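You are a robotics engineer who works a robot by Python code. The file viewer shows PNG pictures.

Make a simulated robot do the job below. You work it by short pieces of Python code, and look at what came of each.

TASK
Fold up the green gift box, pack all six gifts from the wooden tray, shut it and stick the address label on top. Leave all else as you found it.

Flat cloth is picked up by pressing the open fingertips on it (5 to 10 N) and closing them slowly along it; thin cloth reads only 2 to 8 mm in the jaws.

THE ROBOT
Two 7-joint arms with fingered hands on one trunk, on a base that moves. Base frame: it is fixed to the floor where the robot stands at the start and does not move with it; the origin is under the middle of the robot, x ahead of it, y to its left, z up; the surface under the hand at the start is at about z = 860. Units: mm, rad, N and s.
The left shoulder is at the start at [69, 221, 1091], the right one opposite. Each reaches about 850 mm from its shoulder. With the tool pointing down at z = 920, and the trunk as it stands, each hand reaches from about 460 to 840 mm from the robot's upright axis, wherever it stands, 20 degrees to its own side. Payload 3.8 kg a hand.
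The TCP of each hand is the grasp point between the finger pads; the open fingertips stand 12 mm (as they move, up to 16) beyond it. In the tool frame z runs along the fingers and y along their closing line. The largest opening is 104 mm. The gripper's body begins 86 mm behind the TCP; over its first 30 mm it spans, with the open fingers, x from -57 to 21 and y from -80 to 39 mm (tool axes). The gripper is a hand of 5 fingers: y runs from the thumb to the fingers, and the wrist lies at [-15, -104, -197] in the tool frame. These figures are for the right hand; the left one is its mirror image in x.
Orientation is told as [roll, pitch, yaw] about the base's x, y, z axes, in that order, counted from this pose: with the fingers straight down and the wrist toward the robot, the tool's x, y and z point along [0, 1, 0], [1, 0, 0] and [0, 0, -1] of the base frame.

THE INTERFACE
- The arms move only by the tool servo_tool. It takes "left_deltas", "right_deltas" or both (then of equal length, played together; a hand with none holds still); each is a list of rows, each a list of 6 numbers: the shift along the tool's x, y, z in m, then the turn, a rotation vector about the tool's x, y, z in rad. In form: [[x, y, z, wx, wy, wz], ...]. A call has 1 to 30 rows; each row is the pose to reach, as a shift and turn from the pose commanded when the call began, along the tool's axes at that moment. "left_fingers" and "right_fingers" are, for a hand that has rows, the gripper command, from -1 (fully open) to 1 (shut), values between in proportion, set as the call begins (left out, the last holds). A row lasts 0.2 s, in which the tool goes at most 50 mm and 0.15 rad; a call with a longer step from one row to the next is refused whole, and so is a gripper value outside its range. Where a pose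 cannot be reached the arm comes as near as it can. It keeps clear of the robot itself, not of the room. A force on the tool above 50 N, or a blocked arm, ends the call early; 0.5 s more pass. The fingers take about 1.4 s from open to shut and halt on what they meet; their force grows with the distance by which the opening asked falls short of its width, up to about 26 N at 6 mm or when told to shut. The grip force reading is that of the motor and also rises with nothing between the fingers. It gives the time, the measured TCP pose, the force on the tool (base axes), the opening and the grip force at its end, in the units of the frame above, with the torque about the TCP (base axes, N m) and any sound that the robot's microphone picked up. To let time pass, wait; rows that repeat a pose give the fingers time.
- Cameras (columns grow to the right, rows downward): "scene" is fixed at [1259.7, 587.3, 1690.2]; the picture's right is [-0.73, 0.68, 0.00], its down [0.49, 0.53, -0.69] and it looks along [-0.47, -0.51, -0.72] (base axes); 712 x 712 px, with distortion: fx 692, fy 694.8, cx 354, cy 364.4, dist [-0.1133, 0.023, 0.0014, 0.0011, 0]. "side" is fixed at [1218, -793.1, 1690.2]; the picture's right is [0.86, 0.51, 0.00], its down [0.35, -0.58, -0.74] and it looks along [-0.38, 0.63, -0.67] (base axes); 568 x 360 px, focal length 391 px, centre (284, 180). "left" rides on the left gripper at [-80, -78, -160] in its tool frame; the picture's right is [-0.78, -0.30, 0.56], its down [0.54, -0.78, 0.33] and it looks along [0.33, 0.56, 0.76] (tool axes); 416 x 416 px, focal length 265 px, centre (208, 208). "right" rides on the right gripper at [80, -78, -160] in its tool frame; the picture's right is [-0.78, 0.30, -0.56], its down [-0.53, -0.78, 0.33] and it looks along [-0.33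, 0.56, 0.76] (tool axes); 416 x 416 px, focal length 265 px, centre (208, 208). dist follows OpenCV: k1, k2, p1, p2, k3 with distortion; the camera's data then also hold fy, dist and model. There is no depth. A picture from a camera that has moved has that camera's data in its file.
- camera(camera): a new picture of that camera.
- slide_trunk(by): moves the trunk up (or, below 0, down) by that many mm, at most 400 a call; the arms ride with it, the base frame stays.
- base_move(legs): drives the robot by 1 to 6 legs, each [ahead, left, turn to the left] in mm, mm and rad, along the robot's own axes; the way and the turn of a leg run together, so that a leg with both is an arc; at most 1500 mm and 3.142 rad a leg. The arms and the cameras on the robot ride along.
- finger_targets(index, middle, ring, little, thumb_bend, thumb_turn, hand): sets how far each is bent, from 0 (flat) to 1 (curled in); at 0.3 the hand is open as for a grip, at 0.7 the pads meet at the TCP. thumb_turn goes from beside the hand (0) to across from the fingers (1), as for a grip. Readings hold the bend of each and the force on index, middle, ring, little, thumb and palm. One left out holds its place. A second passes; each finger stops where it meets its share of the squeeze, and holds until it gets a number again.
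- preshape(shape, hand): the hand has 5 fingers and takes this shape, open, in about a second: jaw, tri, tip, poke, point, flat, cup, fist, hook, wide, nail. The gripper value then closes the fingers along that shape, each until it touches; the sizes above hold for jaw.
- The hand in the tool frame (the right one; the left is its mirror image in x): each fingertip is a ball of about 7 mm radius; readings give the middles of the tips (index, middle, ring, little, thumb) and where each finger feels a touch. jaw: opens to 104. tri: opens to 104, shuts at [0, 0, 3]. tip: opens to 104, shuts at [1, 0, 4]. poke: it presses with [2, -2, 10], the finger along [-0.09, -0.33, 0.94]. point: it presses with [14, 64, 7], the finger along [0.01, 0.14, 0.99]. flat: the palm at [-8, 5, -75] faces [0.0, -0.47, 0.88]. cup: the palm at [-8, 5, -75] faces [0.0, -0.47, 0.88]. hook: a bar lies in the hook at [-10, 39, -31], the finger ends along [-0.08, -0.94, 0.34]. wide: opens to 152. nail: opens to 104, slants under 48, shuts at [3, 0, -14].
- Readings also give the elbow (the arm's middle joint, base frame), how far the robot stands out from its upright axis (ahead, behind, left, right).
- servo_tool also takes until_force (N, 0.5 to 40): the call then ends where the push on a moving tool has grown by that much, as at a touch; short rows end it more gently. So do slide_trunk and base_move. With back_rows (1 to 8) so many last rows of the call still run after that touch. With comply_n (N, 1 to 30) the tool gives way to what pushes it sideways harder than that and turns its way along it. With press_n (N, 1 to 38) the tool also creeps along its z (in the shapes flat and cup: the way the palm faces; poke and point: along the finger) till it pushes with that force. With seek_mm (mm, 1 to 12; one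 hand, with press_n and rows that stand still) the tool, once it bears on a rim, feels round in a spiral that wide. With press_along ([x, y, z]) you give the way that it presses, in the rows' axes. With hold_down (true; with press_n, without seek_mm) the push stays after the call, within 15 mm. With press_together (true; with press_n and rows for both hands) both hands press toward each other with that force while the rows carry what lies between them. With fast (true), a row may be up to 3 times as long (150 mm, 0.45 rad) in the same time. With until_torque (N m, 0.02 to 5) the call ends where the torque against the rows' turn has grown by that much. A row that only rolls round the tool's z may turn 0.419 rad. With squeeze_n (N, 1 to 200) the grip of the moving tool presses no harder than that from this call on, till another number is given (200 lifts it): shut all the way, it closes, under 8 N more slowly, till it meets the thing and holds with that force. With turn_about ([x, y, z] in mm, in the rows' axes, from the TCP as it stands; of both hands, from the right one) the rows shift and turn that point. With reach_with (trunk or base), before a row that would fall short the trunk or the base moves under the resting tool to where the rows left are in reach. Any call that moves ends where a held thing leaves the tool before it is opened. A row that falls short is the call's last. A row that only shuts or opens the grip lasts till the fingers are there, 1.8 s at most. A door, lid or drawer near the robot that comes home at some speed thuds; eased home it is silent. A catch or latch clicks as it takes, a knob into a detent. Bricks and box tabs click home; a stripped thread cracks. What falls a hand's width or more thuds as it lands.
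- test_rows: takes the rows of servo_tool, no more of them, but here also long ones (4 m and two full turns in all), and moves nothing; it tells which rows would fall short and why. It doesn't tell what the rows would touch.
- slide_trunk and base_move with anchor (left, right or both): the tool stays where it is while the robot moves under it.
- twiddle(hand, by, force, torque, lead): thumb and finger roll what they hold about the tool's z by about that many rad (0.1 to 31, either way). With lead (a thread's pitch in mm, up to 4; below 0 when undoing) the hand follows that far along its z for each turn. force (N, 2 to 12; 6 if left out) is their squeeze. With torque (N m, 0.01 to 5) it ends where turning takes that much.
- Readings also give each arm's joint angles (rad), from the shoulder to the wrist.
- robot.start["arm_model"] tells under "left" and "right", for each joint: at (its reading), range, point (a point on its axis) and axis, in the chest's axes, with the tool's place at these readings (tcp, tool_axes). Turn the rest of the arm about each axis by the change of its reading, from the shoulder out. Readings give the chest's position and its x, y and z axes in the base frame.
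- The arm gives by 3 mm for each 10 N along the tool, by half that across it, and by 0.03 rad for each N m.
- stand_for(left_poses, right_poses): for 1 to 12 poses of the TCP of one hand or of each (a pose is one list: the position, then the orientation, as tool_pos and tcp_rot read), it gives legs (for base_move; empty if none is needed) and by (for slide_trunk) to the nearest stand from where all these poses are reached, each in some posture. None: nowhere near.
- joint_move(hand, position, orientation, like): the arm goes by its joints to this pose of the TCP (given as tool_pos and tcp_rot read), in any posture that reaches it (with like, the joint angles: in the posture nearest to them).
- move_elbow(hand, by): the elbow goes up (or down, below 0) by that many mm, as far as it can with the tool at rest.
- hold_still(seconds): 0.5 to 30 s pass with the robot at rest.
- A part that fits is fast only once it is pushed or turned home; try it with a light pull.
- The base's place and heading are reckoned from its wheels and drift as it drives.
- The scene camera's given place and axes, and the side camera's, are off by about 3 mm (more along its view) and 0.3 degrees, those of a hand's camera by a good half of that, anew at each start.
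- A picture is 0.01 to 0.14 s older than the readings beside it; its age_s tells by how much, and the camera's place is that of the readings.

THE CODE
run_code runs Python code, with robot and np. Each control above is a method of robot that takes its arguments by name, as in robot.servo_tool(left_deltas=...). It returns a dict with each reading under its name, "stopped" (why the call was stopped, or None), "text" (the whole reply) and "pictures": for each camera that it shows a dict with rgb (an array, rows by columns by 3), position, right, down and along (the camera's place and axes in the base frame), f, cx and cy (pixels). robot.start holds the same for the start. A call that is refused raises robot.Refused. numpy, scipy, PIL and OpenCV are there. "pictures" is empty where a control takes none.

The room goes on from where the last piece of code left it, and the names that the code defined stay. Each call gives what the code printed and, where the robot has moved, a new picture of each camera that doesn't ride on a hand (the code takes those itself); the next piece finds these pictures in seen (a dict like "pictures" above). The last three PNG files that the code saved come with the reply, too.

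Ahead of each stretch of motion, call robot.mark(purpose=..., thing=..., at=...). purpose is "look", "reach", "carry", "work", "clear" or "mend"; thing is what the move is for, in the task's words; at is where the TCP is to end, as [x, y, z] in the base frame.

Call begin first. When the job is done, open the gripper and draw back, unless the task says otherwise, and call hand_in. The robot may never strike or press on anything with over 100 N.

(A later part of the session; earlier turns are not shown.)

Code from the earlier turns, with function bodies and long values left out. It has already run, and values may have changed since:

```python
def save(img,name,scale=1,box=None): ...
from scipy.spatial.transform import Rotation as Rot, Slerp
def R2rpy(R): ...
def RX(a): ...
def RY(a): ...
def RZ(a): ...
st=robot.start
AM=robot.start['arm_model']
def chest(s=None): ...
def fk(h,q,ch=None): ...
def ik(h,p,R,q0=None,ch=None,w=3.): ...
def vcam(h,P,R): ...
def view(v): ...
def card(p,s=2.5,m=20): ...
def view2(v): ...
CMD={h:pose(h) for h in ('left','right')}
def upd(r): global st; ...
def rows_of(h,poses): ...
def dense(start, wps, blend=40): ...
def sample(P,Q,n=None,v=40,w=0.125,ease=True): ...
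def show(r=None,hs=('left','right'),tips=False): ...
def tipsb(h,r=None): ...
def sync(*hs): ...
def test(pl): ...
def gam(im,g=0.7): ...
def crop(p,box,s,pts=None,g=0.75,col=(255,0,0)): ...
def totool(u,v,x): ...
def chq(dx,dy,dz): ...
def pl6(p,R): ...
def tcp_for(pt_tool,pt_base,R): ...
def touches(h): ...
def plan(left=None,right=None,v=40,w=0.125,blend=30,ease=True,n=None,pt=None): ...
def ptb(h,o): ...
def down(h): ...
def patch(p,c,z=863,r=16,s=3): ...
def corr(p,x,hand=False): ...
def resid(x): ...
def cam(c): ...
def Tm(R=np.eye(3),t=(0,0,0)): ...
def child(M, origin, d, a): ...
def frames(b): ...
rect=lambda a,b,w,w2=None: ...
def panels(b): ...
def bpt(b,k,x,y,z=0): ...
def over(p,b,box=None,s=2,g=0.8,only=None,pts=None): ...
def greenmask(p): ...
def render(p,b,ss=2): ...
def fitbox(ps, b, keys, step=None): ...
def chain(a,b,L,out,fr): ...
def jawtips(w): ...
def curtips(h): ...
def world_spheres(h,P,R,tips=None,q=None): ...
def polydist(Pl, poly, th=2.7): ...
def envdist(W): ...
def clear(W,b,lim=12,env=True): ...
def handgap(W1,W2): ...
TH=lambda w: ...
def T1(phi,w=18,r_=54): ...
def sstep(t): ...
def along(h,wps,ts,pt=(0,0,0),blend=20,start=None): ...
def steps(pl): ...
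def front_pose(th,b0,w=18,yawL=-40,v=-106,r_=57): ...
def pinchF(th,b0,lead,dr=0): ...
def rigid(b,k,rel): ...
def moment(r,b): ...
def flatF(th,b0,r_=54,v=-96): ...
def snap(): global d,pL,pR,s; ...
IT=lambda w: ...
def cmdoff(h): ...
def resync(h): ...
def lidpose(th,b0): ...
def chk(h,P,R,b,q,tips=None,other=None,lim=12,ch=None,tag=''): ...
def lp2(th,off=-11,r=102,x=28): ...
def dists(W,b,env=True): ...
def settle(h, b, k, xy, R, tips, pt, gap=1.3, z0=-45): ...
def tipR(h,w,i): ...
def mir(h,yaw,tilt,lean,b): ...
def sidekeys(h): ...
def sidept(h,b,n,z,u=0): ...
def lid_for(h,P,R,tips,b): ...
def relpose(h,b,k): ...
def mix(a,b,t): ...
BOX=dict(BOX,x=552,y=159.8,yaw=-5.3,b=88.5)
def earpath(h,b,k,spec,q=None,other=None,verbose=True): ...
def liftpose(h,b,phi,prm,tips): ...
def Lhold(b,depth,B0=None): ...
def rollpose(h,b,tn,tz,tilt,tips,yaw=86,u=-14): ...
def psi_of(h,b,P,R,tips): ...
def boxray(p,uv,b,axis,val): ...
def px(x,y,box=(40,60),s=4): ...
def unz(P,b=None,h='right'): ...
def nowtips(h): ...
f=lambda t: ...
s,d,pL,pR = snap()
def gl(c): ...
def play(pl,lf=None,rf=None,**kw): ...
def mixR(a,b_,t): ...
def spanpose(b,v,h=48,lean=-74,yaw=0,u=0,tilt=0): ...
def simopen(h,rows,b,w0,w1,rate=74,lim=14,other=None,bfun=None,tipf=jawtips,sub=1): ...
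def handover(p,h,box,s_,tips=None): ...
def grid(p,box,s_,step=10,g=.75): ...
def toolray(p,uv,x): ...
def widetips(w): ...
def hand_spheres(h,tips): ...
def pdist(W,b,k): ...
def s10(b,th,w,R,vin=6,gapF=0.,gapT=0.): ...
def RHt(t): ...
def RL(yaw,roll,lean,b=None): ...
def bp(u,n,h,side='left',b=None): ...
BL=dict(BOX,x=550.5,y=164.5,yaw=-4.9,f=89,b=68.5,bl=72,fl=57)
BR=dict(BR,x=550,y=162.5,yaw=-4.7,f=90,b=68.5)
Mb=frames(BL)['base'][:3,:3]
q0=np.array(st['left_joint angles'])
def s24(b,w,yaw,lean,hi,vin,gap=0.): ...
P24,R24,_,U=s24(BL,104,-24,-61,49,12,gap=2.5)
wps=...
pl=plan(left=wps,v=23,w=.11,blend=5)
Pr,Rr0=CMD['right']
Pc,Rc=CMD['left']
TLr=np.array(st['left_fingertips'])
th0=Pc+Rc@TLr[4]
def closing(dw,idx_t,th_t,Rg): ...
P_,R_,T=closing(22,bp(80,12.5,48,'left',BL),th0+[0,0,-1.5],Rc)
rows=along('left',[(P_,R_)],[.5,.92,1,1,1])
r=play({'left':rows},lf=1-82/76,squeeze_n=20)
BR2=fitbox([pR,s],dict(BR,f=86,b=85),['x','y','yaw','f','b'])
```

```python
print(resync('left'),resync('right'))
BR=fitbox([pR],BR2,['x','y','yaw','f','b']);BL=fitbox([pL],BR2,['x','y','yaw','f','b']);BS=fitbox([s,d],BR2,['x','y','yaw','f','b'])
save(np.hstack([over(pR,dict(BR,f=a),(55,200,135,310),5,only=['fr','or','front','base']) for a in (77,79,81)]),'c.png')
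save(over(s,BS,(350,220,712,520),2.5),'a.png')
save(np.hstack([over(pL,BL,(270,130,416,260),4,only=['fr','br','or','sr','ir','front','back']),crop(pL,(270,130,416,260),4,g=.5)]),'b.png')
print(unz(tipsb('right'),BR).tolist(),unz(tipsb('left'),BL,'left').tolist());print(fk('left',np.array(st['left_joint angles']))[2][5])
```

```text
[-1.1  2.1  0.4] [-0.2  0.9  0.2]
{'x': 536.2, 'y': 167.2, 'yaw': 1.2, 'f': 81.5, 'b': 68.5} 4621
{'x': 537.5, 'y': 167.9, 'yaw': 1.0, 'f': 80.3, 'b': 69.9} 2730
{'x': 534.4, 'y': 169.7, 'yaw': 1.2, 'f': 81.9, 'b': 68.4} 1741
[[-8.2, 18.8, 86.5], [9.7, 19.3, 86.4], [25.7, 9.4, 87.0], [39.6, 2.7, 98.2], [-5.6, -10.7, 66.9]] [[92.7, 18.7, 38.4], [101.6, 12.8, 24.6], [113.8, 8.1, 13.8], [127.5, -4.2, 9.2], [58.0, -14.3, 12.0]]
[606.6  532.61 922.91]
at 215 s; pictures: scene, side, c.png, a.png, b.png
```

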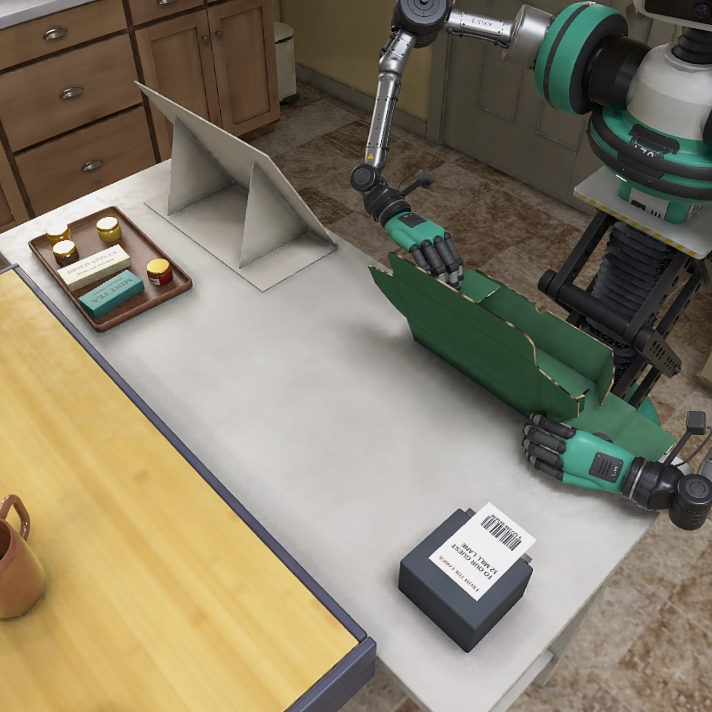

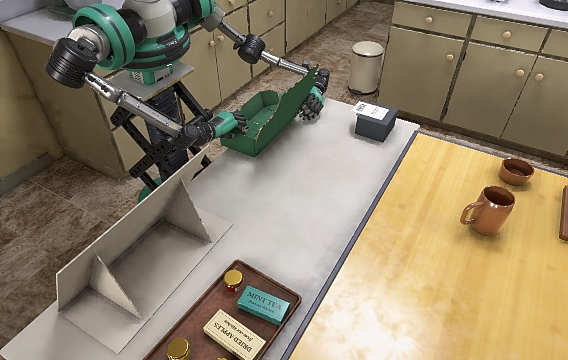

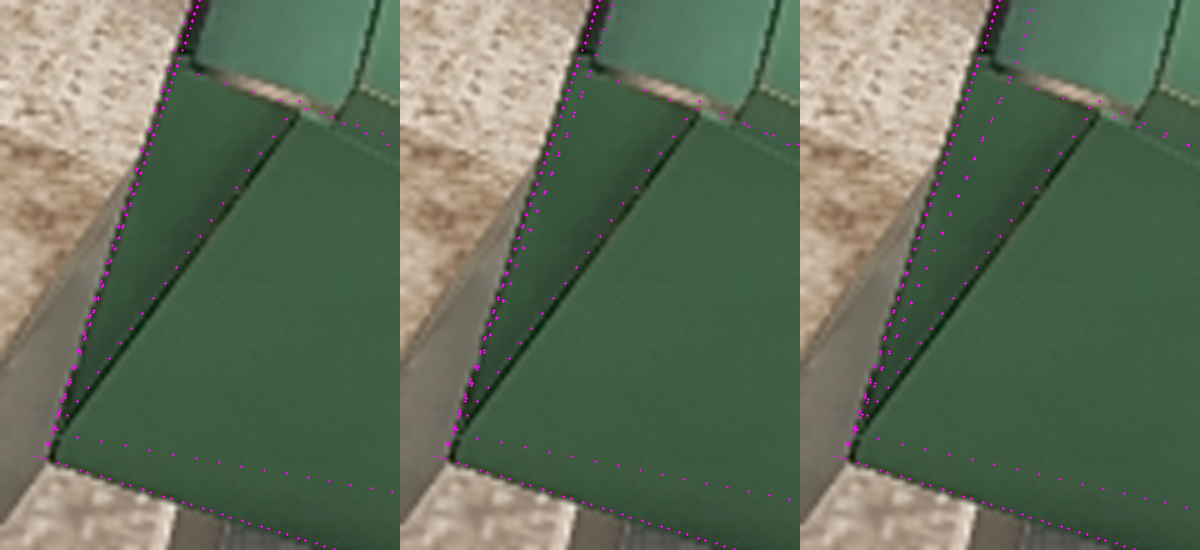

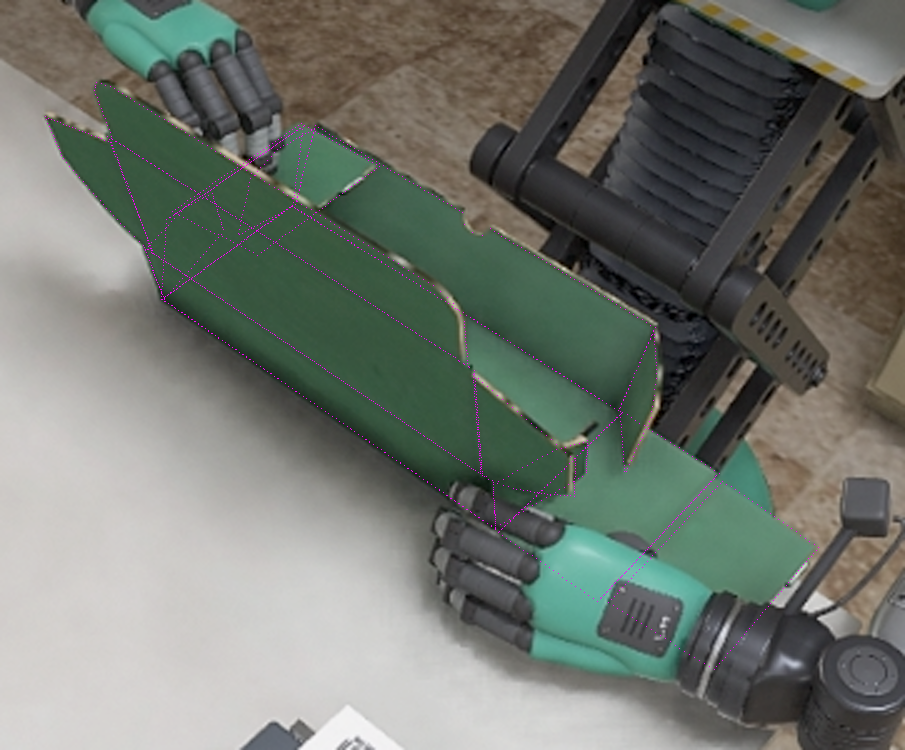

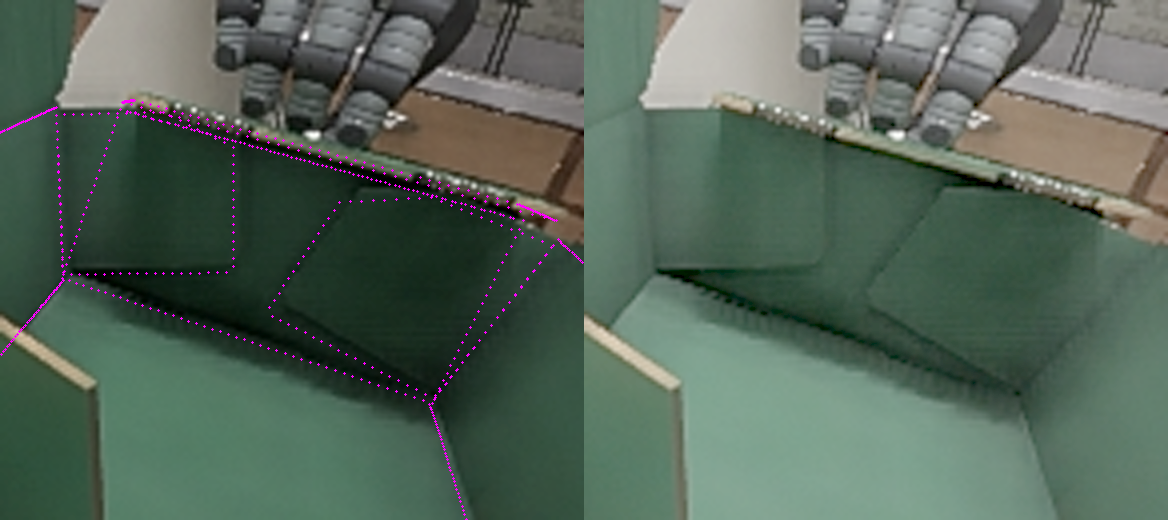

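```python
BL=dict(BL,x=537,y=168,yaw=1.1,f=79.5,b=69,bl=71);BR=dict(BR,x=536,y=167.3,yaw=1.2,f=79.5,b=68.7);BOX.update(BR);Mb=frames(BL)['base'][:3,:3]
Pc,Rc=CMD['left'];q0=np.array(st['left_joint angles']);print(st['left_fingertips'])
T=jawtips(52)*[-1,1,1];print(T.tolist())
th1=bp(56,-17,5.5,'left',BL)
Ra=Rot.from_rotvec(Mb@[0,-.05,0]).as_matrix()@Rc
Pa=tcp_for(T[4],th1,Ra);print(unz(T@Ra.T+Pa,BL,'left').tolist());chk('left',Pa,Ra,BL,q0,jawtips(52),None,lim=14)
for yw,rl,ln in ((22,-6,0),(14,-12,6),(8,-16,10),(16,-12,10)):
    Rb=RZ(yw)@RY(rl)@RX(ln)@Ra;Pb=tcp_for(T[4],th1,Rb);print((yw,rl,ln),unz(T@Rb.T+Pb,BL,'left')[:3].tolist());chk('left',Pb,Rb,dict(BL,b=90),q0,jawtips(52),None,lim=16)
```

```text
[[-5.7, 31.3, 4.5], [11.4, 28.5, 3.2], [28.1, 29.9, 0.4], [42.4, 31.0, -12.0], [-0.4, -23.0, 1.6]]
[[-6.0, 33.0, 4.0], [11.0, 33.0, 4.5], [27.0, 34.0, 0.0], [42.0, 36.0, -12.0], [-0.0, -34.0, 3.0]]
[[98.2, 21.6, 40.9], [109.1, 18.7, 28.2], [121.6, 12.5, 19.1], [136.5, 0.9, 14.9], [56.0, -17.0, 5.5]]
 [615. 310. 886.] ik 0.0 0.0 m 0.53 [ 0.73  0.44 -0.29  0.85  2.01 -1.45 -0.86]  | thumb-ol:-2 thumb-table:1 idx-back:3 thumb-bl:4 idx-wl:5 idx-lid:6 palm-wl:6 idx-bl:9 lit-table:11
(22, -6, 0) [[105.9, 4.4, 45.2], [116.1, -2.8, 33.7], [126.2, -13.6, 25.9]]
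 [617. 320. 888.] ik 0.0 0.0 m 0.85 [ 0.33  0.48 -0.09  1.38  1.94 -1.   -0.76]  | thumb-ol:-2 thumb-table:1 thumb-bl:4 thumb-base:11
(14, -12, 6) [[99.8, 15.3, 45.0], [111.7, 8.1, 35.2], [123.5, -2.2, 29.6]]
 [615. 314. 889.] ik 0.0 0.0 m 0.89 [ 0.41  0.52 -0.16  1.35  1.9  -1.08 -0.83]  | thumb-ol:-2 thumb-table:1 thumb-bl:4 thumb-base:11 palm-wl:12 idx-wl:15
(8, -16, 10) [[94.4, 22.0, 44.6], [107.4, 15.2, 36.0], [120.5, 5.6, 31.9]]
 [612. 310. 889.] ik 0.0 0.0 m 0.83 [ 0.46  0.54 -0.2   1.33  1.88 -1.14 -0.88]  | thumb-ol:-2 thumb-table:1 palm-wl:4 thumb-bl:4 idx-wl:8 thumb-base:11 idx-back:16
(16, -12, 10) [[102.1, 15.6, 42.1], [113.4, 7.2, 32.6], [124.6, -4.0, 27.6]]
 [615. 314. 888.] ik 0.0 0.0 m 0.92 [ 0.38  0.55 -0.17  1.44  1.81 -1.01 -0.73]  | thumb-ol:-2 thumb-table:1 thumb-bl:4 palm-wl:10 thumb-base:11 idx-wl:13
at 215 s; pictures: none, as the robot has not moved
```

```python
print(np.array(AM['left']['range']).round(2).tolist())
for yw,rl,ln in ((-20,-6,0),(-12,-14,0),(-10,-14,8),(0,-26,6),(-5,-20,10),(-8,-17,4)):
    Rb=RZ(yw)@RY(rl)@RX(ln)@Ra;Pb=tcp_for(T[4],th1,Rb);print((yw,rl,ln),unz(T@Rb.T+Pb,BL,'left')[:3].tolist());chk('left',Pb,Rb,dict(BL,b=90),q0,jawtips(52),None,lim=16)
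```

```text
[[-1.15, 2.97], [-0.4, 2.57], [-2.57, 2.57], [0.03, 2.51], [-2.86, 2.86], [-2.01, 2.01], [-3.0, 3.0]]
(-20, -6, 0) [[78.8, 32.3, 45.2], [91.2, 33.8, 33.7], [105.9, 32.5, 25.9]]
 [606. 303. 888.] ik 7.9 0.04 m 0.13 [ 1.16  0.31 -0.82  0.19  2.28 -1.8  -1.26]  | thumb-ol:-2 idx-back:0 thumb-table:1 thumb-bl:4 thumb-base:11 idx-lid:13 mid-back:13
(-12, -14, 0) [[79.7, 27.3, 50.3], [93.6, 27.4, 40.5], [108.9, 24.3, 34.7]]
 [606. 306. 891.] ik 0.0 0.0 m 0.29 [ 0.9   0.37 -0.34  0.58  1.99 -1.69 -1.2 ]  | thumb-ol:-2 idx-back:1 thumb-table:1 thumb-bl:4 idx-lid:9 idx-wl:10 thumb-base:11 idx-bl:15 mid-back:15
(-10, -14, 8) [[81.7, 31.2, 44.8], [95.8, 29.0, 35.6], [111.0, 24.2, 30.8]]
 [607. 304. 889.] ik 0.0 0.0 m 0.45 [ 0.77  0.45 -0.34  0.9   1.94 -1.52 -1.07]  | thumb-ol:-2 thumb-table:1 idx-back:3 thumb-bl:4 idx-lid:11 thumb-base:11 idx-wl:12 palm-wl:12
(0, -26, 6) [[80.1, 24.7, 52.4], [95.3, 20.6, 46.1], [110.3, 13.6, 44.0]]
 [605. 308. 894.] ik 0.0 0.0 m 0.65 [ 0.53  0.48 -0.19  1.18  1.97 -1.33 -1.17]  | palm-wl:-9 idx-wl:-6 thumb-ol:-2 idx-back:1 thumb-table:1 idx-lid:2 thumb-bl:4 idx-bl:9 thumb-base:11
(-5, -20, 10) [[81.9, 29.4, 46.8], [96.7, 25.7, 39.2], [111.7, 19.3, 36.1]]
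 [607. 306. 891.] ik 0.0 0.0 m 0.6 [ 0.63  0.5  -0.27  1.12  1.93 -1.38 -1.08]  | thumb-ol:-2 palm-wl:0 thumb-table:1 idx-back:3 idx-wl:4 thumb-bl:4 idx-lid:7 thumb-base:11 idx-bl:14
(-8, -17, 4) [[80.8, 27.6, 49.3], [95.2, 25.9, 40.6], [110.5, 21.2, 35.9]]
 [606. 306. 891.] ik 0.0 0.0 m 0.44 [ 0.75  0.44 -0.3   0.88  1.99 -1.53 -1.13]  | thumb-ol:-2 thumb-table:1 idx-back:2 thumb-bl:4 idx-lid:8 idx-wl:9 palm-wl:9 thumb-base:11 idx-bl:14
at 215 s; pictures: none, as the robot has not moved
```

```python
robot.mark(purpose='mend',thing='back wall of the gift box (set the hold again)',at=[float(v) for v in Pa.round(0)])
Pa2=Pa+[0,0,-1]
r=play({'left':along('left',[(Pa2,Ra)],[.4,.8,1,1])},lf=1-52/76);show(r,tips=True);print(unz(tipsb('right'),BR).tolist(),unz(tipsb('left'),BL,'left').tolist());touches('left');print(st['left_fingertips'])
```

```text
t 216.1 stopped None | sound []
  left pos [614.9, 309.8, 887.8] rot [-0.983, -0.49, -0.649] F [0.4, 2.6, 4.5] w 51.1 ff [0.0, 0.1, 0.0, 0.0, 4.7, 0.0] q [ 0.73  0.44 -0.29  0.85  2.   -1.45 -0.86] elb [289. 489. 990.]
    bend [0.5, 0.5, 0.5, 0.5, 0.5, 0.99] tips(base) [[633.4, 287.9, 905.6], [643.7, 291.4, 893.3], [655.8, 297.3, 882.1], [670.1, 309.4, 877.2], [590.0, 324.4, 872.4]]
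  right pos [534.5, 24.8, 938.2] rot [0.003, -0.609, 1.442] F [0.1, -0.8, 2.0] w 27.5 ff [1.5, 1.3, 0.0, 0.0, 1.0, 0.0] q [-1.04  2.26  0.52  1.7   0.47  0.84  0.89] elb [ 296. -290. 1252.]
    bend [0.58, 0.56, 0.6, 0.6, 0.65, 1.0] tips(base) [[530.4, 46.4, 949.4], [548.3, 47.3, 949.3], [564.5, 37.6, 949.9], [578.5, 31.3, 961.1], [533.7, 16.9, 929.8]]
[[-8.1, 18.7, 86.4], [9.8, 19.2, 86.3], [25.8, 9.3, 86.9], [39.7, 2.6, 98.1], [-5.5, -10.8, 66.8]] [[98.7, 21.5, 42.6], [109.0, 18.1, 30.3], [121.2, 12.5, 19.1], [135.8, 0.6, 14.2], [56.0, -15.9, 9.4]]
touch raw [None, None, None, None, [3.5, -35.2, 12.7]]
  finger 4 base [588.7 318.9 862.5] from tip (tool) [ 5.3 -2.6  9.8] d 11.4
[[-5.6, 33.1, 3.8], [10.8, 32.6, 3.9], [28.1, 32.7, 1.0], [43.4, 34.0, -10.8], [-1.8, -32.6, 2.9]]
at 216 s; pictures: scene, side
```

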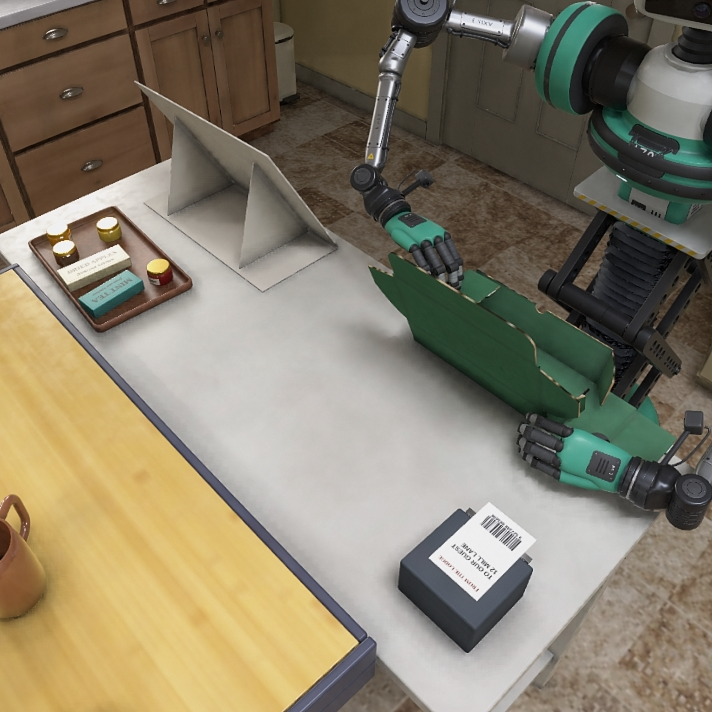

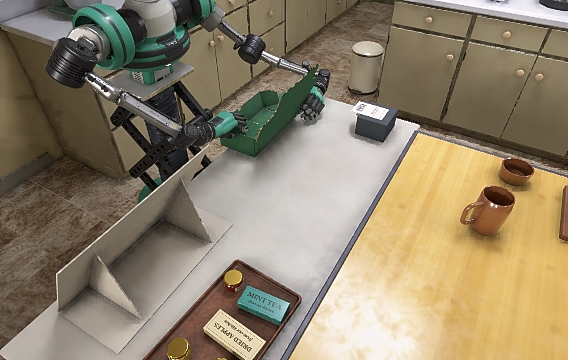

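```python
Pc,Rc=CMD['left'];TLr=np.array(st['left_fingertips']);cp=np.array([3.5,-35.5,12.7]);c0=Pc+Rc@cp
def piv(k,dz): 
    R_=RZ(-10.5*k)@RY(-14*k)@RX(5*k)@Rc;return tcp_for(cp,c0+[0,0,dz],R_),R_
for k in (.9,1):
    P_,R_=piv(k,-4.5);print(unz(TLr@R_.T+P_+[0,0,7],BL,'left').tolist());chk('left',P_+[0,0,6],R_,dict(BL,b=90),q0,TLr*[-1,1,1],None,lim=14)
rows=[piv(0.03,-3),piv(.12,-4.5),piv(.27,-4.5),piv(.43,-4.5),piv(.6,-4.5),piv(.76,-4.5),piv(.9,-4.5),piv(.97,-4.5),piv(.97,-4.5)]
robot.mark(purpose='work',thing='back wall of the gift box (stand it upright)',at=[float(v) for v in rows[-1][0].round(0)])
r=play({'left':rows});show(r,tips=True);touches('left');snap()
BR2=fitbox([pR,s],dict(BR,b=85),['x','y','yaw','f','b']);print(unz(tipsb('right'),BR2).tolist(),unz(tipsb('left'),BR2,'left').tolist())
save(over(pL,BR2,None,2),'b.png');save(over(pR,BR2,(50,100,270,320),4),'c.png')
```

```text
[[82.4, 29.7, 48.5], [95.6, 27.6, 39.0], [110.7, 23.5, 31.2], [127.6, 14.0, 30.5], [54.3, -15.3, 9.5]]
 [607. 305. 891.] ik 0.0 0.0 m 0.42 [ 0.79  0.43 -0.33  0.82  1.97 -1.56 -1.08]  | thumb-bl:2 thumb-ol:2 idx-back:4 thumb-table:4 thumb-base:10 idx-lid:11 idx-wl:13
[[80.4, 30.3, 49.1], [93.9, 28.4, 39.9], [109.3, 24.6, 32.5], [126.3, 15.3, 32.3], [54.1, -15.2, 9.5]]
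 [606. 304. 891.] ik 0.0 0.0 m 0.41 [ 0.8   0.43 -0.33  0.82  1.97 -1.57 -1.1 ]  | idx-back:2 thumb-bl:2 thumb-ol:2 thumb-table:4 idx-lid:9 thumb-base:10 idx-wl:11 palm-wl:12
t 218.3 stopped None | sound []
  left pos [606.8, 303.9, 891.1] rot [-0.728, -0.612, -0.949] F [-1.8, 1.4, 12.2] w 51.3 ff [2.3, 0.0, 0.0, 0.0, 12.8, 0.0] q [ 0.81  0.42 -0.32  0.8   1.96 -1.57 -1.09] elb [ 306.  481. 1004.]
    bend [0.5, 0.5, 0.5, 0.5, 0.51, 1.0] tips(base) [[616.0, 278.6, 911.5], [630.2, 280.7, 901.6], [645.4, 284.9, 894.0], [662.2, 294.6, 893.6], [588.9, 323.2, 871.6]]
  right pos [533.8, 25.0, 939.0] rot [0.001, -0.609, 1.442] F [0.8, 0.2, 0.8] w 27.4 ff [0.9, 1.0, 0.1, 0.0, 0.8, 0.0] q [-1.04  2.26  0.52  1.7   0.47  0.84  0.89] elb [ 296. -287. 1248.]
    bend [0.58, 0.56, 0.6, 0.6, 0.65, 1.0] tips(base) [[529.7, 46.6, 950.2], [547.6, 47.5, 950.1], [563.8, 37.8, 950.8], [577.8, 31.4, 962.0], [533.0, 17.1, 930.6]]
touch raw [[-11.3, 29.5, 6.5], None, None, None, [3.9, -34.8, 10.7]]
  finger 0 base [609.6 278.1 910.2] from tip (tool) [-4.7 -3.4  3. ] d 6.5
  finger 4 base [590.3 319.7 862.4] from tip (tool) [ 5.7 -2.2  7.8] d 9.9
{'x': 535.0, 'y': 168.0, 'yaw': 1.3, 'f': 80.8, 'b': 82.9} 6540
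[[-8.0, 18.2, 87.2], [9.9, 18.7, 87.1], [25.8, 8.7, 87.8], [39.7, 2.0, 99.0], [-5.4, -11.3, 67.6]] [[83.5, 30.8, 48.5], [97.7, 29.0, 38.6], [113.0, 25.1, 31.0], [130.0, 15.8, 30.6], [57.4, -14.5, 8.6]]
at 218 s; pictures: scene, side, b.png, c.png
```

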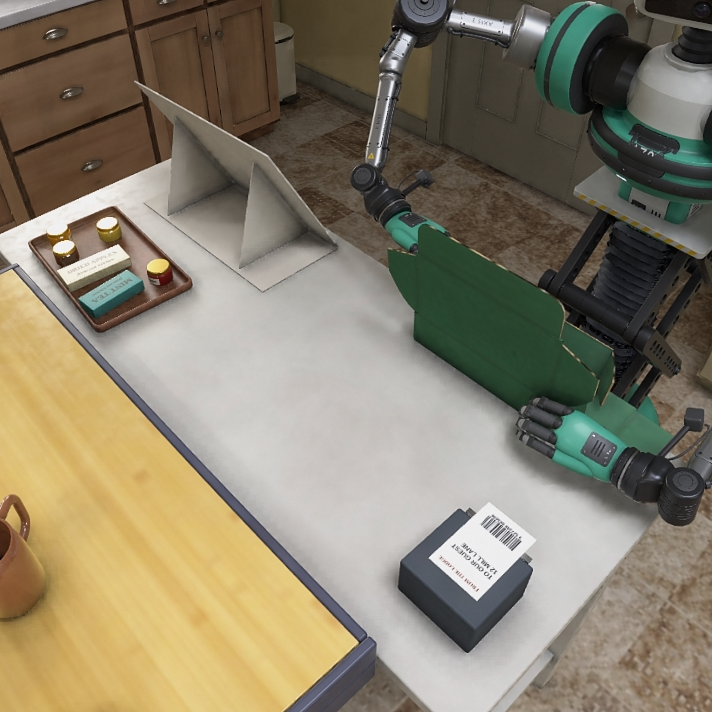

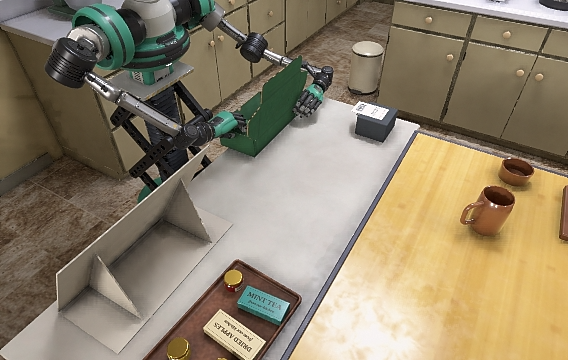

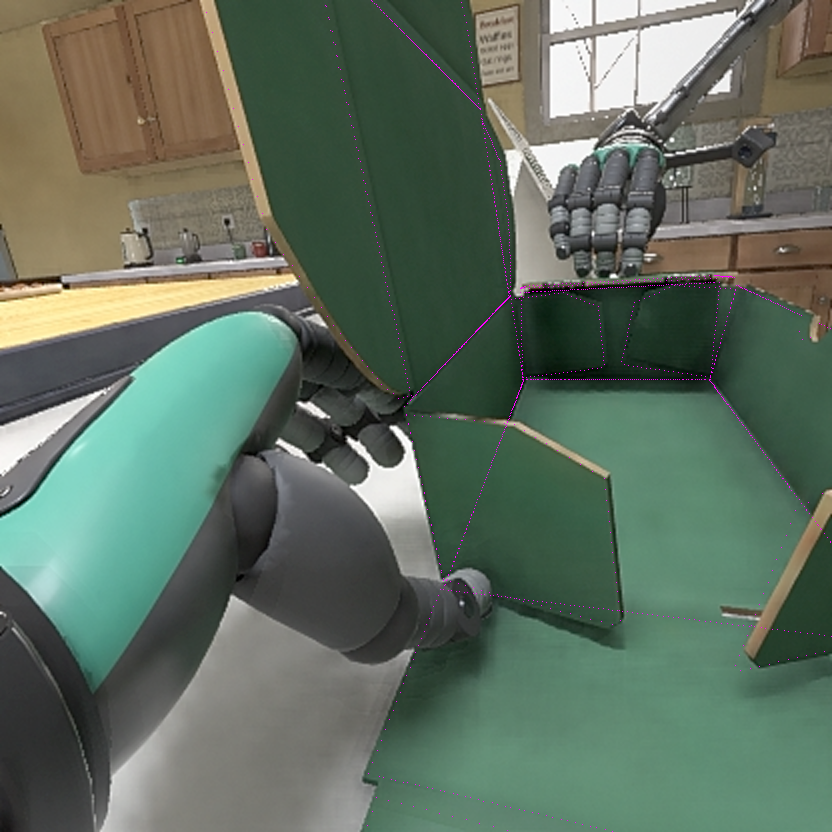

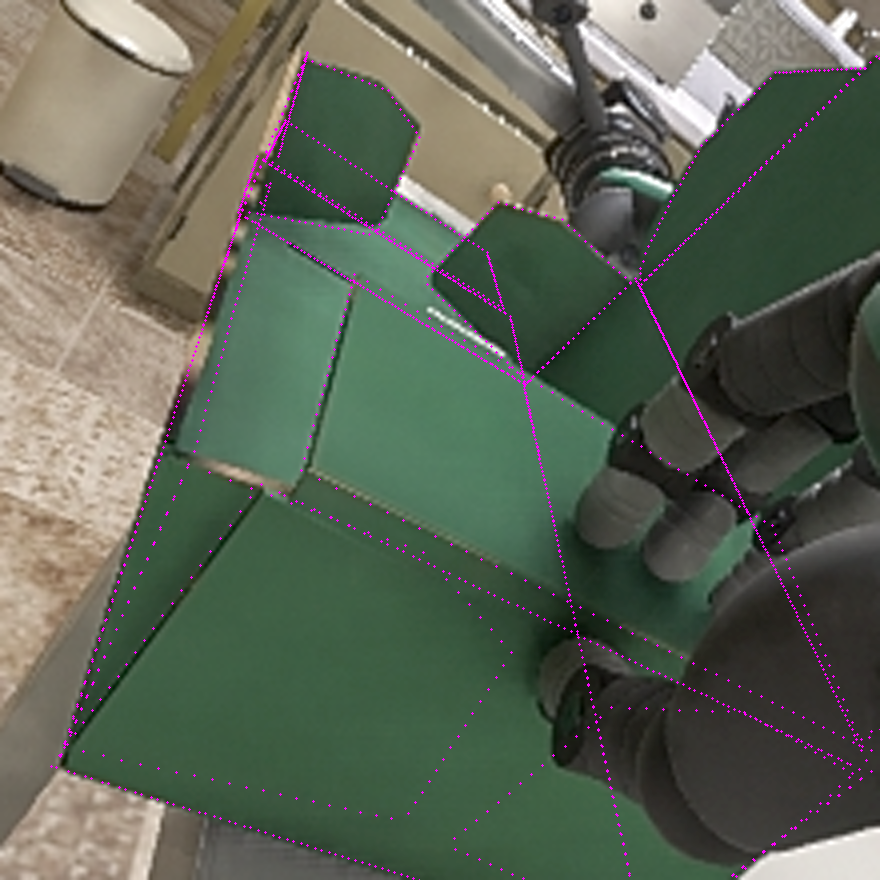

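```python
BR=dict(BR,x=535.8,y=167.4,yaw=1.25,f=79,b=88,orr=90,sr=10,ir=72);BOX.update(BR)
TR=curtips('right');print(TR.tolist());qr=np.array(st['right_joint angles'])
def rp(tn,tz,tilt,yaw=88,u=-8,b=None,T=None):
    b=b or BR;T=TR if T is None else T;R_=mir('right',yaw,tilt,0,b);return tcp_for(T[4],sidept('right',b,tn,tz,u),R_),R_
print(unz(CMD['right'][0]+CMD['right'][1]@TR[4],BR))
RP=[rp(-10.5,63,31,84,-6),rp(-10.3,59,27,86,-7),rp(-10.2,54,20),rp(-10.2,48,12),rp(-10.2,42,6),rp(-10.2,36,3)]
q=qr
for P_,R_ in RP:
    U=unz(TR@R_.T+P_,BR);bb,psi,nm_,c_=psi_of('right',BR,P_,R_,TR);print(U[:3].tolist(),psi,nm_,c_);q=chk('right',P_,R_,bb,q,TR,None,lim=14)
test({'right':RP})
```

```text
[[6.8, 23.5, 2.8], [-10.8, 26.1, 4.6], [-28.1, 20.3, -0.2], [-42.8, 23.0, -12.0], [-0.2, -11.3, 2.3]]
[[ -5.5 -10.   67.1]]
[[-9.8, 20.2, 80.5], [8.0, 21.5, 80.3], [24.4, 12.2, 81.4]] 130 ring [  1.  24. -11.]
 [534.  26. 934.] ik 0.0 0.0 m 0.11 [-1.01  2.31  0.49  1.68  0.43  0.85  0.93]  | ring-ir:1 thumb-or:1 ring-sr:4 idx-ir:6 mid-ir:6 thumb-fr:7 thumb-sr:7 ring-or:9 idx-sr:10
[[-11.8, 21.3, 74.4], [6.0, 23.2, 73.9], [22.7, 14.7, 75.6]] 180 ring [ -4.  23. -10.]
 [532.  27. 929.] ik 0.0 0.0 m 0.14 [-0.98  2.37  0.46  1.67  0.4   0.84  0.97]  | ring-ir:1 thumb-or:1 ring-sr:3 thumb-fr:5 idx-ir:7 lit-sr:7 thumb-ir:8 lit-ir:9 mid-ir:9
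[[-13.8, 22.9, 65.4], [3.8, 25.3, 64.6], [20.9, 17.6, 67.2]] 164 ring [  9.  21. -11.]
 [531.  27. 923.] ik 0.0 0.0 m 0.08 [-0.93  2.46  0.41  1.68  0.35  0.8   1.03]  | thumb-or:0 ring-ir:1 lit-ir:3 thumb-fr:4 lit-sr:5 idx-ir:6 ring-sr:7 mid-ir:8 ring-br:10
[[-13.8, 24.2, 54.7], [3.9, 26.5, 53.5], [20.9, 19.2, 57.0]] 168 ring [ 18.  21. -11.]
 [531.  28. 916.] ik 0.0 0.0 m 0.0 [-0.88  2.54  0.39  1.71  0.27  0.71  1.14]  | thumb-or:0 ring-ir:1 thumb-fr:3 lit-ir:4 idx-ir:6 lit-sr:8 mid-ir:8 thumb-br:10 lit-br:11
[[-13.8, 24.7, 45.1], [3.9, 26.8, 43.6], [21.0, 20.0, 47.8]] 172 ring [ 26.  21. -11.]
 [531.  29. 908.] ik 0.0 0.0 m 0.0 [-0.89  2.54  0.45  1.73  0.06  0.64  1.35]  | thumb-or:0 ring-ir:2 thumb-fr:3 lit-ir:5 idx-ir:7 mid-ir:8 thumb-br:10 ring-br:12 thumb-ir:12
[[-13.8, 24.8, 37.3], [3.9, 26.9, 35.7], [21.0, 20.2, 40.2]] 172 ring [ 34.  21. -11.]
 [531.  29. 902.] ik 0.0 0.0 m 0.0 [-0.91  2.54  0.49  1.73 -0.07  0.62  1.46]  | thumb-or:0 ring-ir:1 thumb-fr:2 lit-ir:5 idx-ir:6 mid-ir:7 thumb-br:10 ring-br:12 lit-br:13
6 rows: every row is in reach
right fingertips at the last pose, as now bent (base frame): [[525.0, 52.0, 900.0], [542.0, 54.0, 899.0], [559.0, 49.0, 903.0], [574.0, 50.0, 915.0], [531.0, 18.0, 899.0]]
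at 218 s; pictures: scene, side
```

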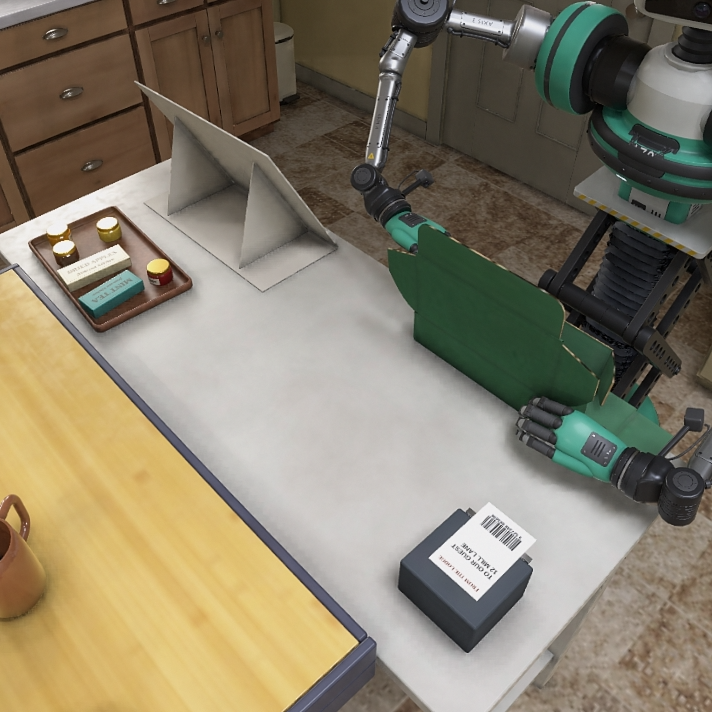

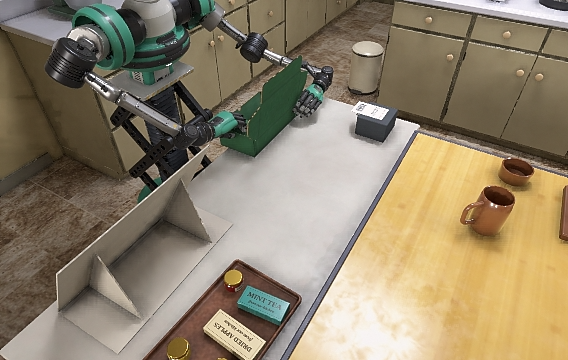

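```python
T32=jawtips(32)
RP=[rp(-10.8,63,27,86,-7,T=T32),rp(-10.4,57,20,T=T32),rp(-10.2,50,13,T=T32),rp(-10.2,43,8,T=T32),rp(-10.2,37,5,T=T32)]
q=qr
for P_,R_ in RP:
    U=unz(T32@R_.T+P_,BR);bb,psi,nm_,c_=psi_of('right',BR,P_,R_,T32);print(U[:4].tolist(),psi,nm_,c_);q=chk('right',P_,R_,bb,q,T32,None,lim=9)
P_,R_=piv(1.2,-4.5);chk('left',P_+[0,0,6],R_,dict(BL,b=89),q0,TLr*[-1,1,1],None,lim=10)
pl={'right':along('right',[RP[0]],[.2,.55,.88,1]),'left':[piv(k,-4.5) for k in (1.04,1.12,1.18,1.2)]}
robot.mark(purpose='work',thing='right inner wall of the gift box (roll it in)',at=[float(v) for v in RP[0][0].round(0)])
r=play(pl,rf=1-32/52);show(r,tips=True);touches('right');snap()
BR2=fitbox([pR,s],dict(BR,b=87),['x','y','yaw','f','b']);print(unz(tipsb('right'),BR2).tolist(),unz(tipsb('left'),BR2,'left').tolist())
save(over(pL,BR2,(230,100,416,260),5),'b.png');save(over(pR,BR2,(30,100,270,340),4),'c.png')
```

```text
[[-10.0, 31.8, 83.4], [6.9, 30.9, 83.0], [22.8, 28.6, 87.5], [37.5, 23.9, 99.1]] 98 mid [ 26.   7. -11.]
 [533.  37. 940.] ik 0.0 0.0 m 0.15 [-0.96  2.38  0.47  1.69  0.4   0.82  0.99]  | thumb-or:1 mid-ir:2 idx-ir:3 ring-ir:6 thumb-fr:6 thumb-sr:7
[[-12.4, 34.3, 72.1], [4.6, 33.9, 71.7], [20.5, 32.7, 76.2], [35.4, 30.0, 88.2]] 118 mid [ 27.   5. -11.]
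 [531.  39. 931.] ik 0.0 0.0 m 0.06 [-0.91  2.47  0.42  1.7   0.36  0.78  1.05]  | thumb-or:1 mid-ir:2 idx-ir:3 thumb-fr:4 ring-ir:6
[[-12.4, 36.0, 59.6], [4.6, 35.5, 59.1], [20.6, 34.9, 63.7], [35.6, 33.7, 75.9]] 134 mid [ 33.   5. -11.]
 [531.  40. 921.] ik 0.0 0.0 m 0.0 [-0.88  2.54  0.42  1.72  0.27  0.7   1.16]  | thumb-or:0 idx-ir:2 mid-ir:2 thumb-fr:3 ring-ir:5
[[-12.4, 36.7, 48.6], [4.6, 36.1, 48.1], [20.6, 35.9, 52.7], [35.6, 35.7, 64.8]] 146 mid [ 39.   5. -12.]
 [531.  41. 912.] ik 0.0 0.0 m 0.0 [-0.9   2.54  0.47  1.73  0.09  0.64  1.33]  | thumb-or:0 idx-ir:3 mid-ir:3 thumb-fr:3 ring-ir:5
[[-12.4, 36.9, 40.1], [4.6, 36.3, 39.6], [20.6, 36.4, 44.2], [35.7, 36.8, 56.3]] 152 mid [ 44.   5. -12.]
 [531.  41. 905.] ik 0.0 0.0 m 0.0 [-0.92  2.54  0.51  1.73 -0.04  0.61  1.44]  | thumb-or:0 thumb-fr:2 mid-ir:3 idx-ir:4 ring-ir:5
 [604. 304. 892.] ik 0.0 0.0 m 0.39 [ 0.81  0.43 -0.34  0.82  1.96 -1.59 -1.15]  | idx-back:-3 thumb-bl:2 thumb-ol:2 idx-lid:3 thumb-table:4 idx-wl:6 palm-wl:6
t 219.7 stopped None | sound []
  left pos [607.5, 302.2, 888.0] rot [-0.663, -0.634, -1.026] F [0.6, 1.2, 0.5] w 44.1 ff [1.4, 0.0, 0.0, 0.0, 1.7, 0.1] q [ 0.82  0.41 -0.33  0.79  1.94 -1.6  -1.16] elb [ 309.  481. 1004.]
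    bend [0.55, 0.53, 0.5, 0.5, 0.55, 1.0] tips(base) [[614.4, 280.1, 905.2], [628.3, 281.2, 897.5], [645.1, 281.7, 892.8], [662.2, 290.7, 893.5], [595.6, 317.6, 871.8]]
  right pos [532.7, 36.8, 940.1] rot [0.0, -0.467, 1.516] F [-1.4, 0.0, 2.1] w 31.2 ff [0.1, 2.3, 0.1, 0.1, 0.1, 0.1] q [-0.95  2.38  0.47  1.7   0.4   0.8   0.99] elb [ 310. -263. 1278.]
    bend [0.58, 0.58, 0.58, 0.58, 0.57, 1.0] tips(base) [[527.9, 59.1, 947.3], [545.5, 57.9, 946.5], [561.9, 56.3, 950.4], [576.1, 52.5, 962.3], [531.6, 16.3, 927.2]]
touch raw [None, [-13.0, 20.2, 12.4], None, None, None]
  finger 1 base [547.   59.7 938.1] from tip (tool) [-1.4 -2.1  8.3] d 8.7
{'x': 531.1, 'y': 165.5, 'yaw': 2.1, 'f': 79.4, 'b': 82.2} 4715
[[-7.1, 33.3, 84.3], [10.4, 31.4, 83.5], [26.8, 29.2, 87.4], [40.9, 24.9, 99.3], [-5.0, -9.7, 64.2]] [[87.4, 28.0, 42.2], [101.4, 27.4, 34.5], [118.2, 27.6, 29.8], [135.6, 19.2, 30.5], [70.1, -10.2, 8.8]]
at 220 s; pictures: scene, side, b.png, c.png
```

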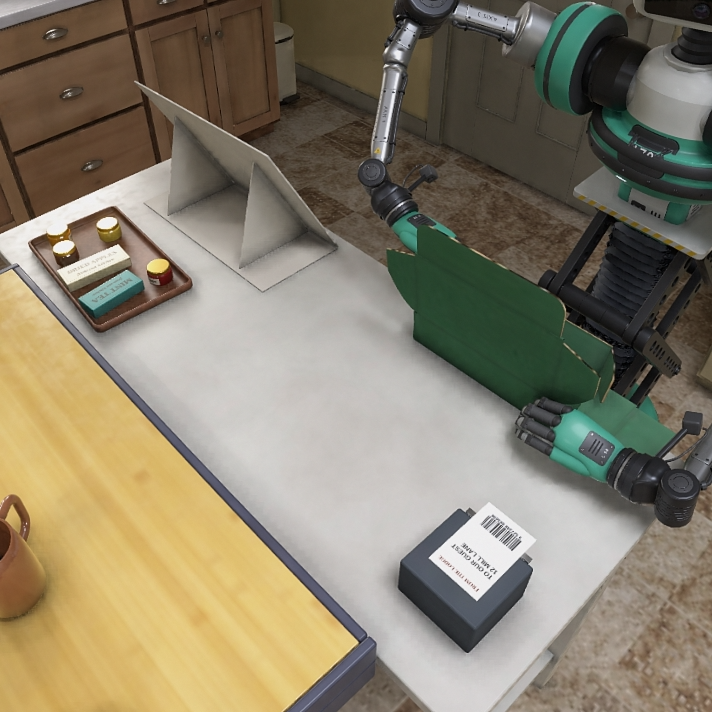

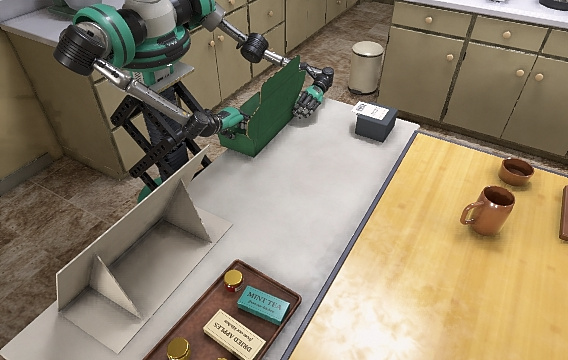

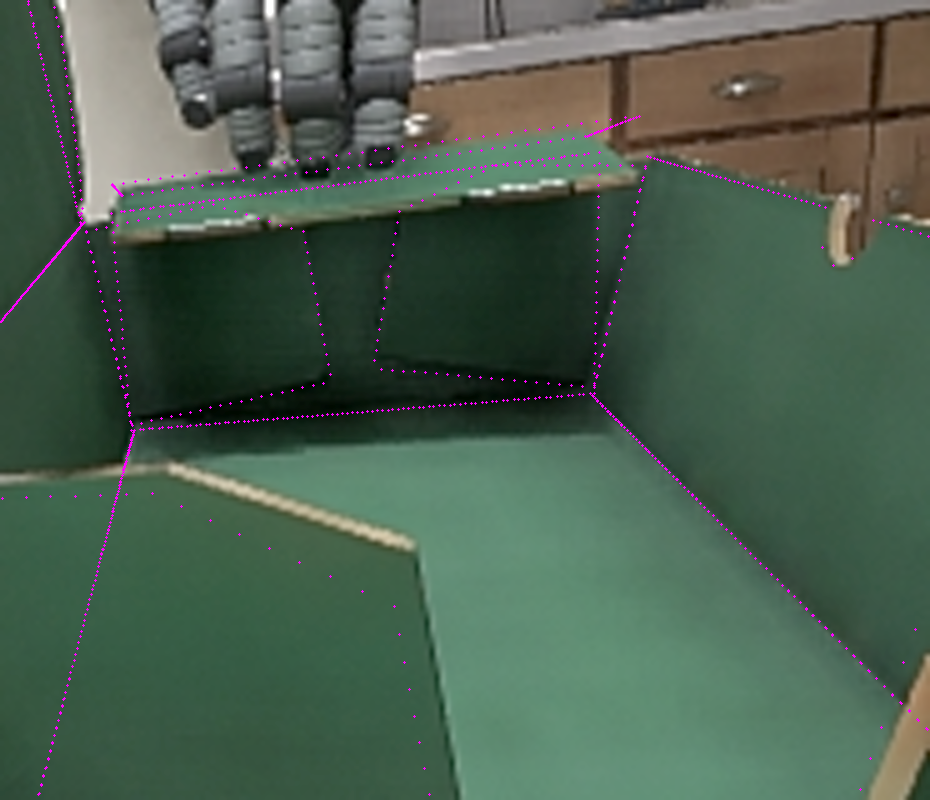

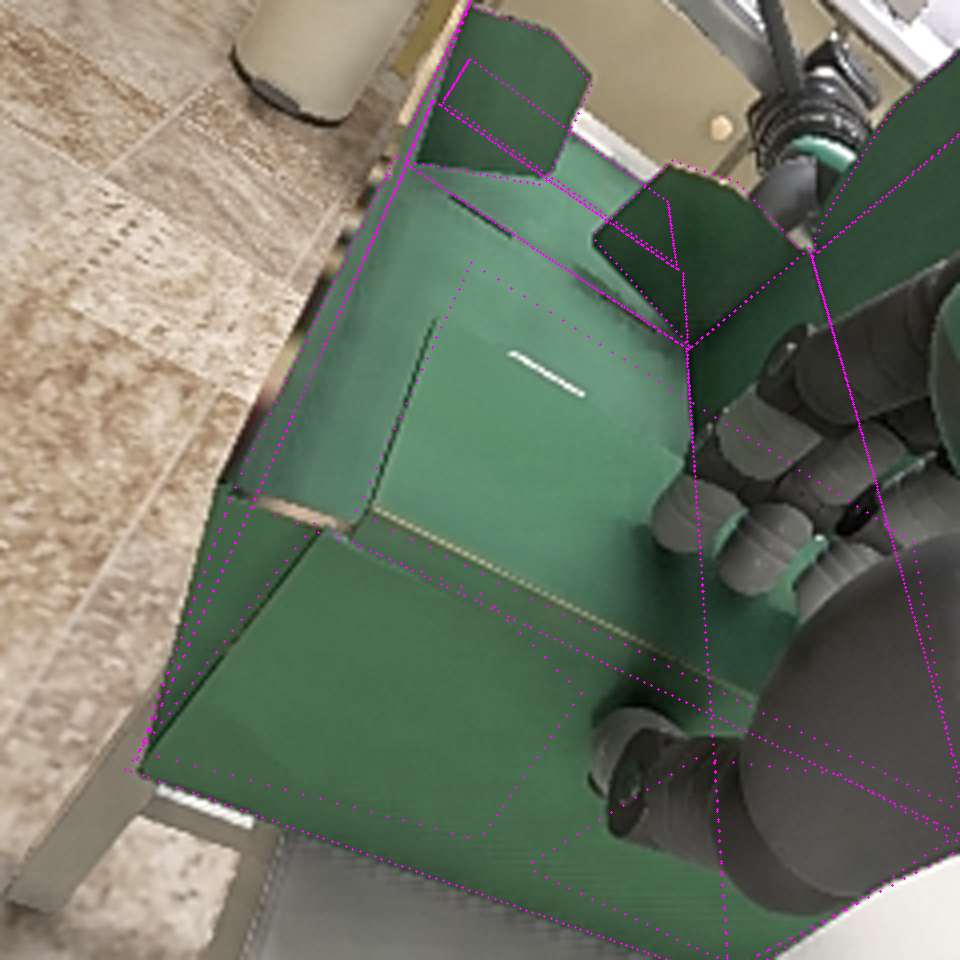

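```python
BR=fitbox([pR],BR2,['x','y','yaw']);BR=dict(BR,x=(BR['x']+BR2['x'])/2,y=(BR['y']+BR2['y'])/2,yaw=(BR['yaw']+BR2['yaw'])/2);BOX.update(BR)
print(unz(tipsb('right'),BR).tolist())
RP=[rp(-10.2,57,20,u=-6,T=T32),rp(-10.2,50,13,u=-6,T=T32),rp(-10.2,43,8,u=-6,T=T32),rp(-10.2,37,5,u=-6,T=T32)]
pl=plan(right=RP,v=6,w=.06,blend=3);steps(pl);print(len(pl['right']))
robot.mark(purpose='work',thing='right inner wall of the gift box (roll it in)',at=[float(v) for v in RP[-1][0].round(0)])
r=play(pl,until_force=9);show(r,tips=True);touches('right');snap()
BR2=fitbox([pR,s],dict(BR,sr=60,ir=85),['x','y','yaw','f','b']);print(unz(tipsb('right'),BR2).tolist(),unz(tipsb('left'),BR2,'left').tolist())
save(over(pL,None,(230,100,416,260),5,g=.6),'b.png');save(over(pR,None,(30,100,300,370),4),'c.png')
```

```text
{'x': 531.3, 'y': 165.4, 'yaw': 2.0} 3205
[[-7.1, 33.4, 84.3], [10.4, 31.5, 83.5], [26.8, 29.3, 87.4], [40.9, 25.0, 99.3], [-5.0, -9.6, 64.2]]
right max step 5.7 0.057
9
t 221.7 stopped stopped in row 6 (right hand): the force on the tool changed by as much as was asked; the commanded pose now lies on the row's line, as far along as the tool got | sound []
  left pos [607.8, 301.7, 888.5] rot [-0.657, -0.644, -1.033] F [0.3, -0.7, 3.7] w 47.9 ff [0.0, 0.0, 0.1, 0.0, 3.3, 0.0] q [ 0.83  0.41 -0.33  0.78  1.94 -1.6  -1.17] elb [ 310.  480. 1006.]
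    bend [0.5, 0.5, 0.5, 0.5, 0.53, 1.0] tips(base) [[614.4, 275.9, 907.6], [629.8, 277.4, 900.5], [646.0, 280.9, 895.2], [662.4, 290.1, 894.6], [594.0, 318.6, 870.3]]
  right pos [530.4, 38.8, 927.7] rot [0.002, -0.264, 1.572] F [0.1, -1.3, 3.0] w 32.1 ff [1.4, 0.7, 2.3, 0.0, 4.1, 0.0] q [-0.89  2.5   0.44  1.71  0.26  0.73  1.15] elb [ 323. -234. 1302.]
    bend [0.59, 0.57, 0.6, 0.61, 0.58, 1.0] tips(base) [[524.5, 59.8, 928.6], [542.2, 63.1, 929.7], [558.7, 59.7, 932.4], [573.0, 56.2, 944.3], [530.7, 17.8, 919.6]]
touch raw [[6.0, 18.6, 7.5], [-14.4, 22.6, 11.7], [-30.9, 19.4, 8.6], None, [-0.4, -18.5, 3.4]]
  finger 0 base [524.4  58.7 925.3] from tip (tool) [ 0.1 -1.9  2.9] d 3.5
  finger 1 base [544.7  63.7 922.3] from tip (tool) [-2.6 -1.4  7.3] d 7.9
  finger 2 base [561.3  59.8 924.4] from tip (tool) [-2.6 -2.   7.7] d 8.4
  finger 4 base [530.8  21.8 919.6] from tip (tool) [-0.1  3.9  1.1] d 4.1
{'x': 526.3, 'y': 166.2, 'yaw': 3.7, 'f': 79.2, 'b': 75.5} 4254
[[-8.7, 33.4, 65.6], [9.2, 35.6, 66.7], [25.4, 31.2, 69.4], [39.5, 26.7, 81.3], [-5.2, -8.9, 56.6]] [[95.0, 35.7, 44.6], [110.4, 35.2, 37.5], [126.9, 32.8, 32.2], [143.8, 24.7, 31.6], [77.4, -8.2, 7.3]]
at 222 s; pictures: scene, side, b.png, c.png
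```

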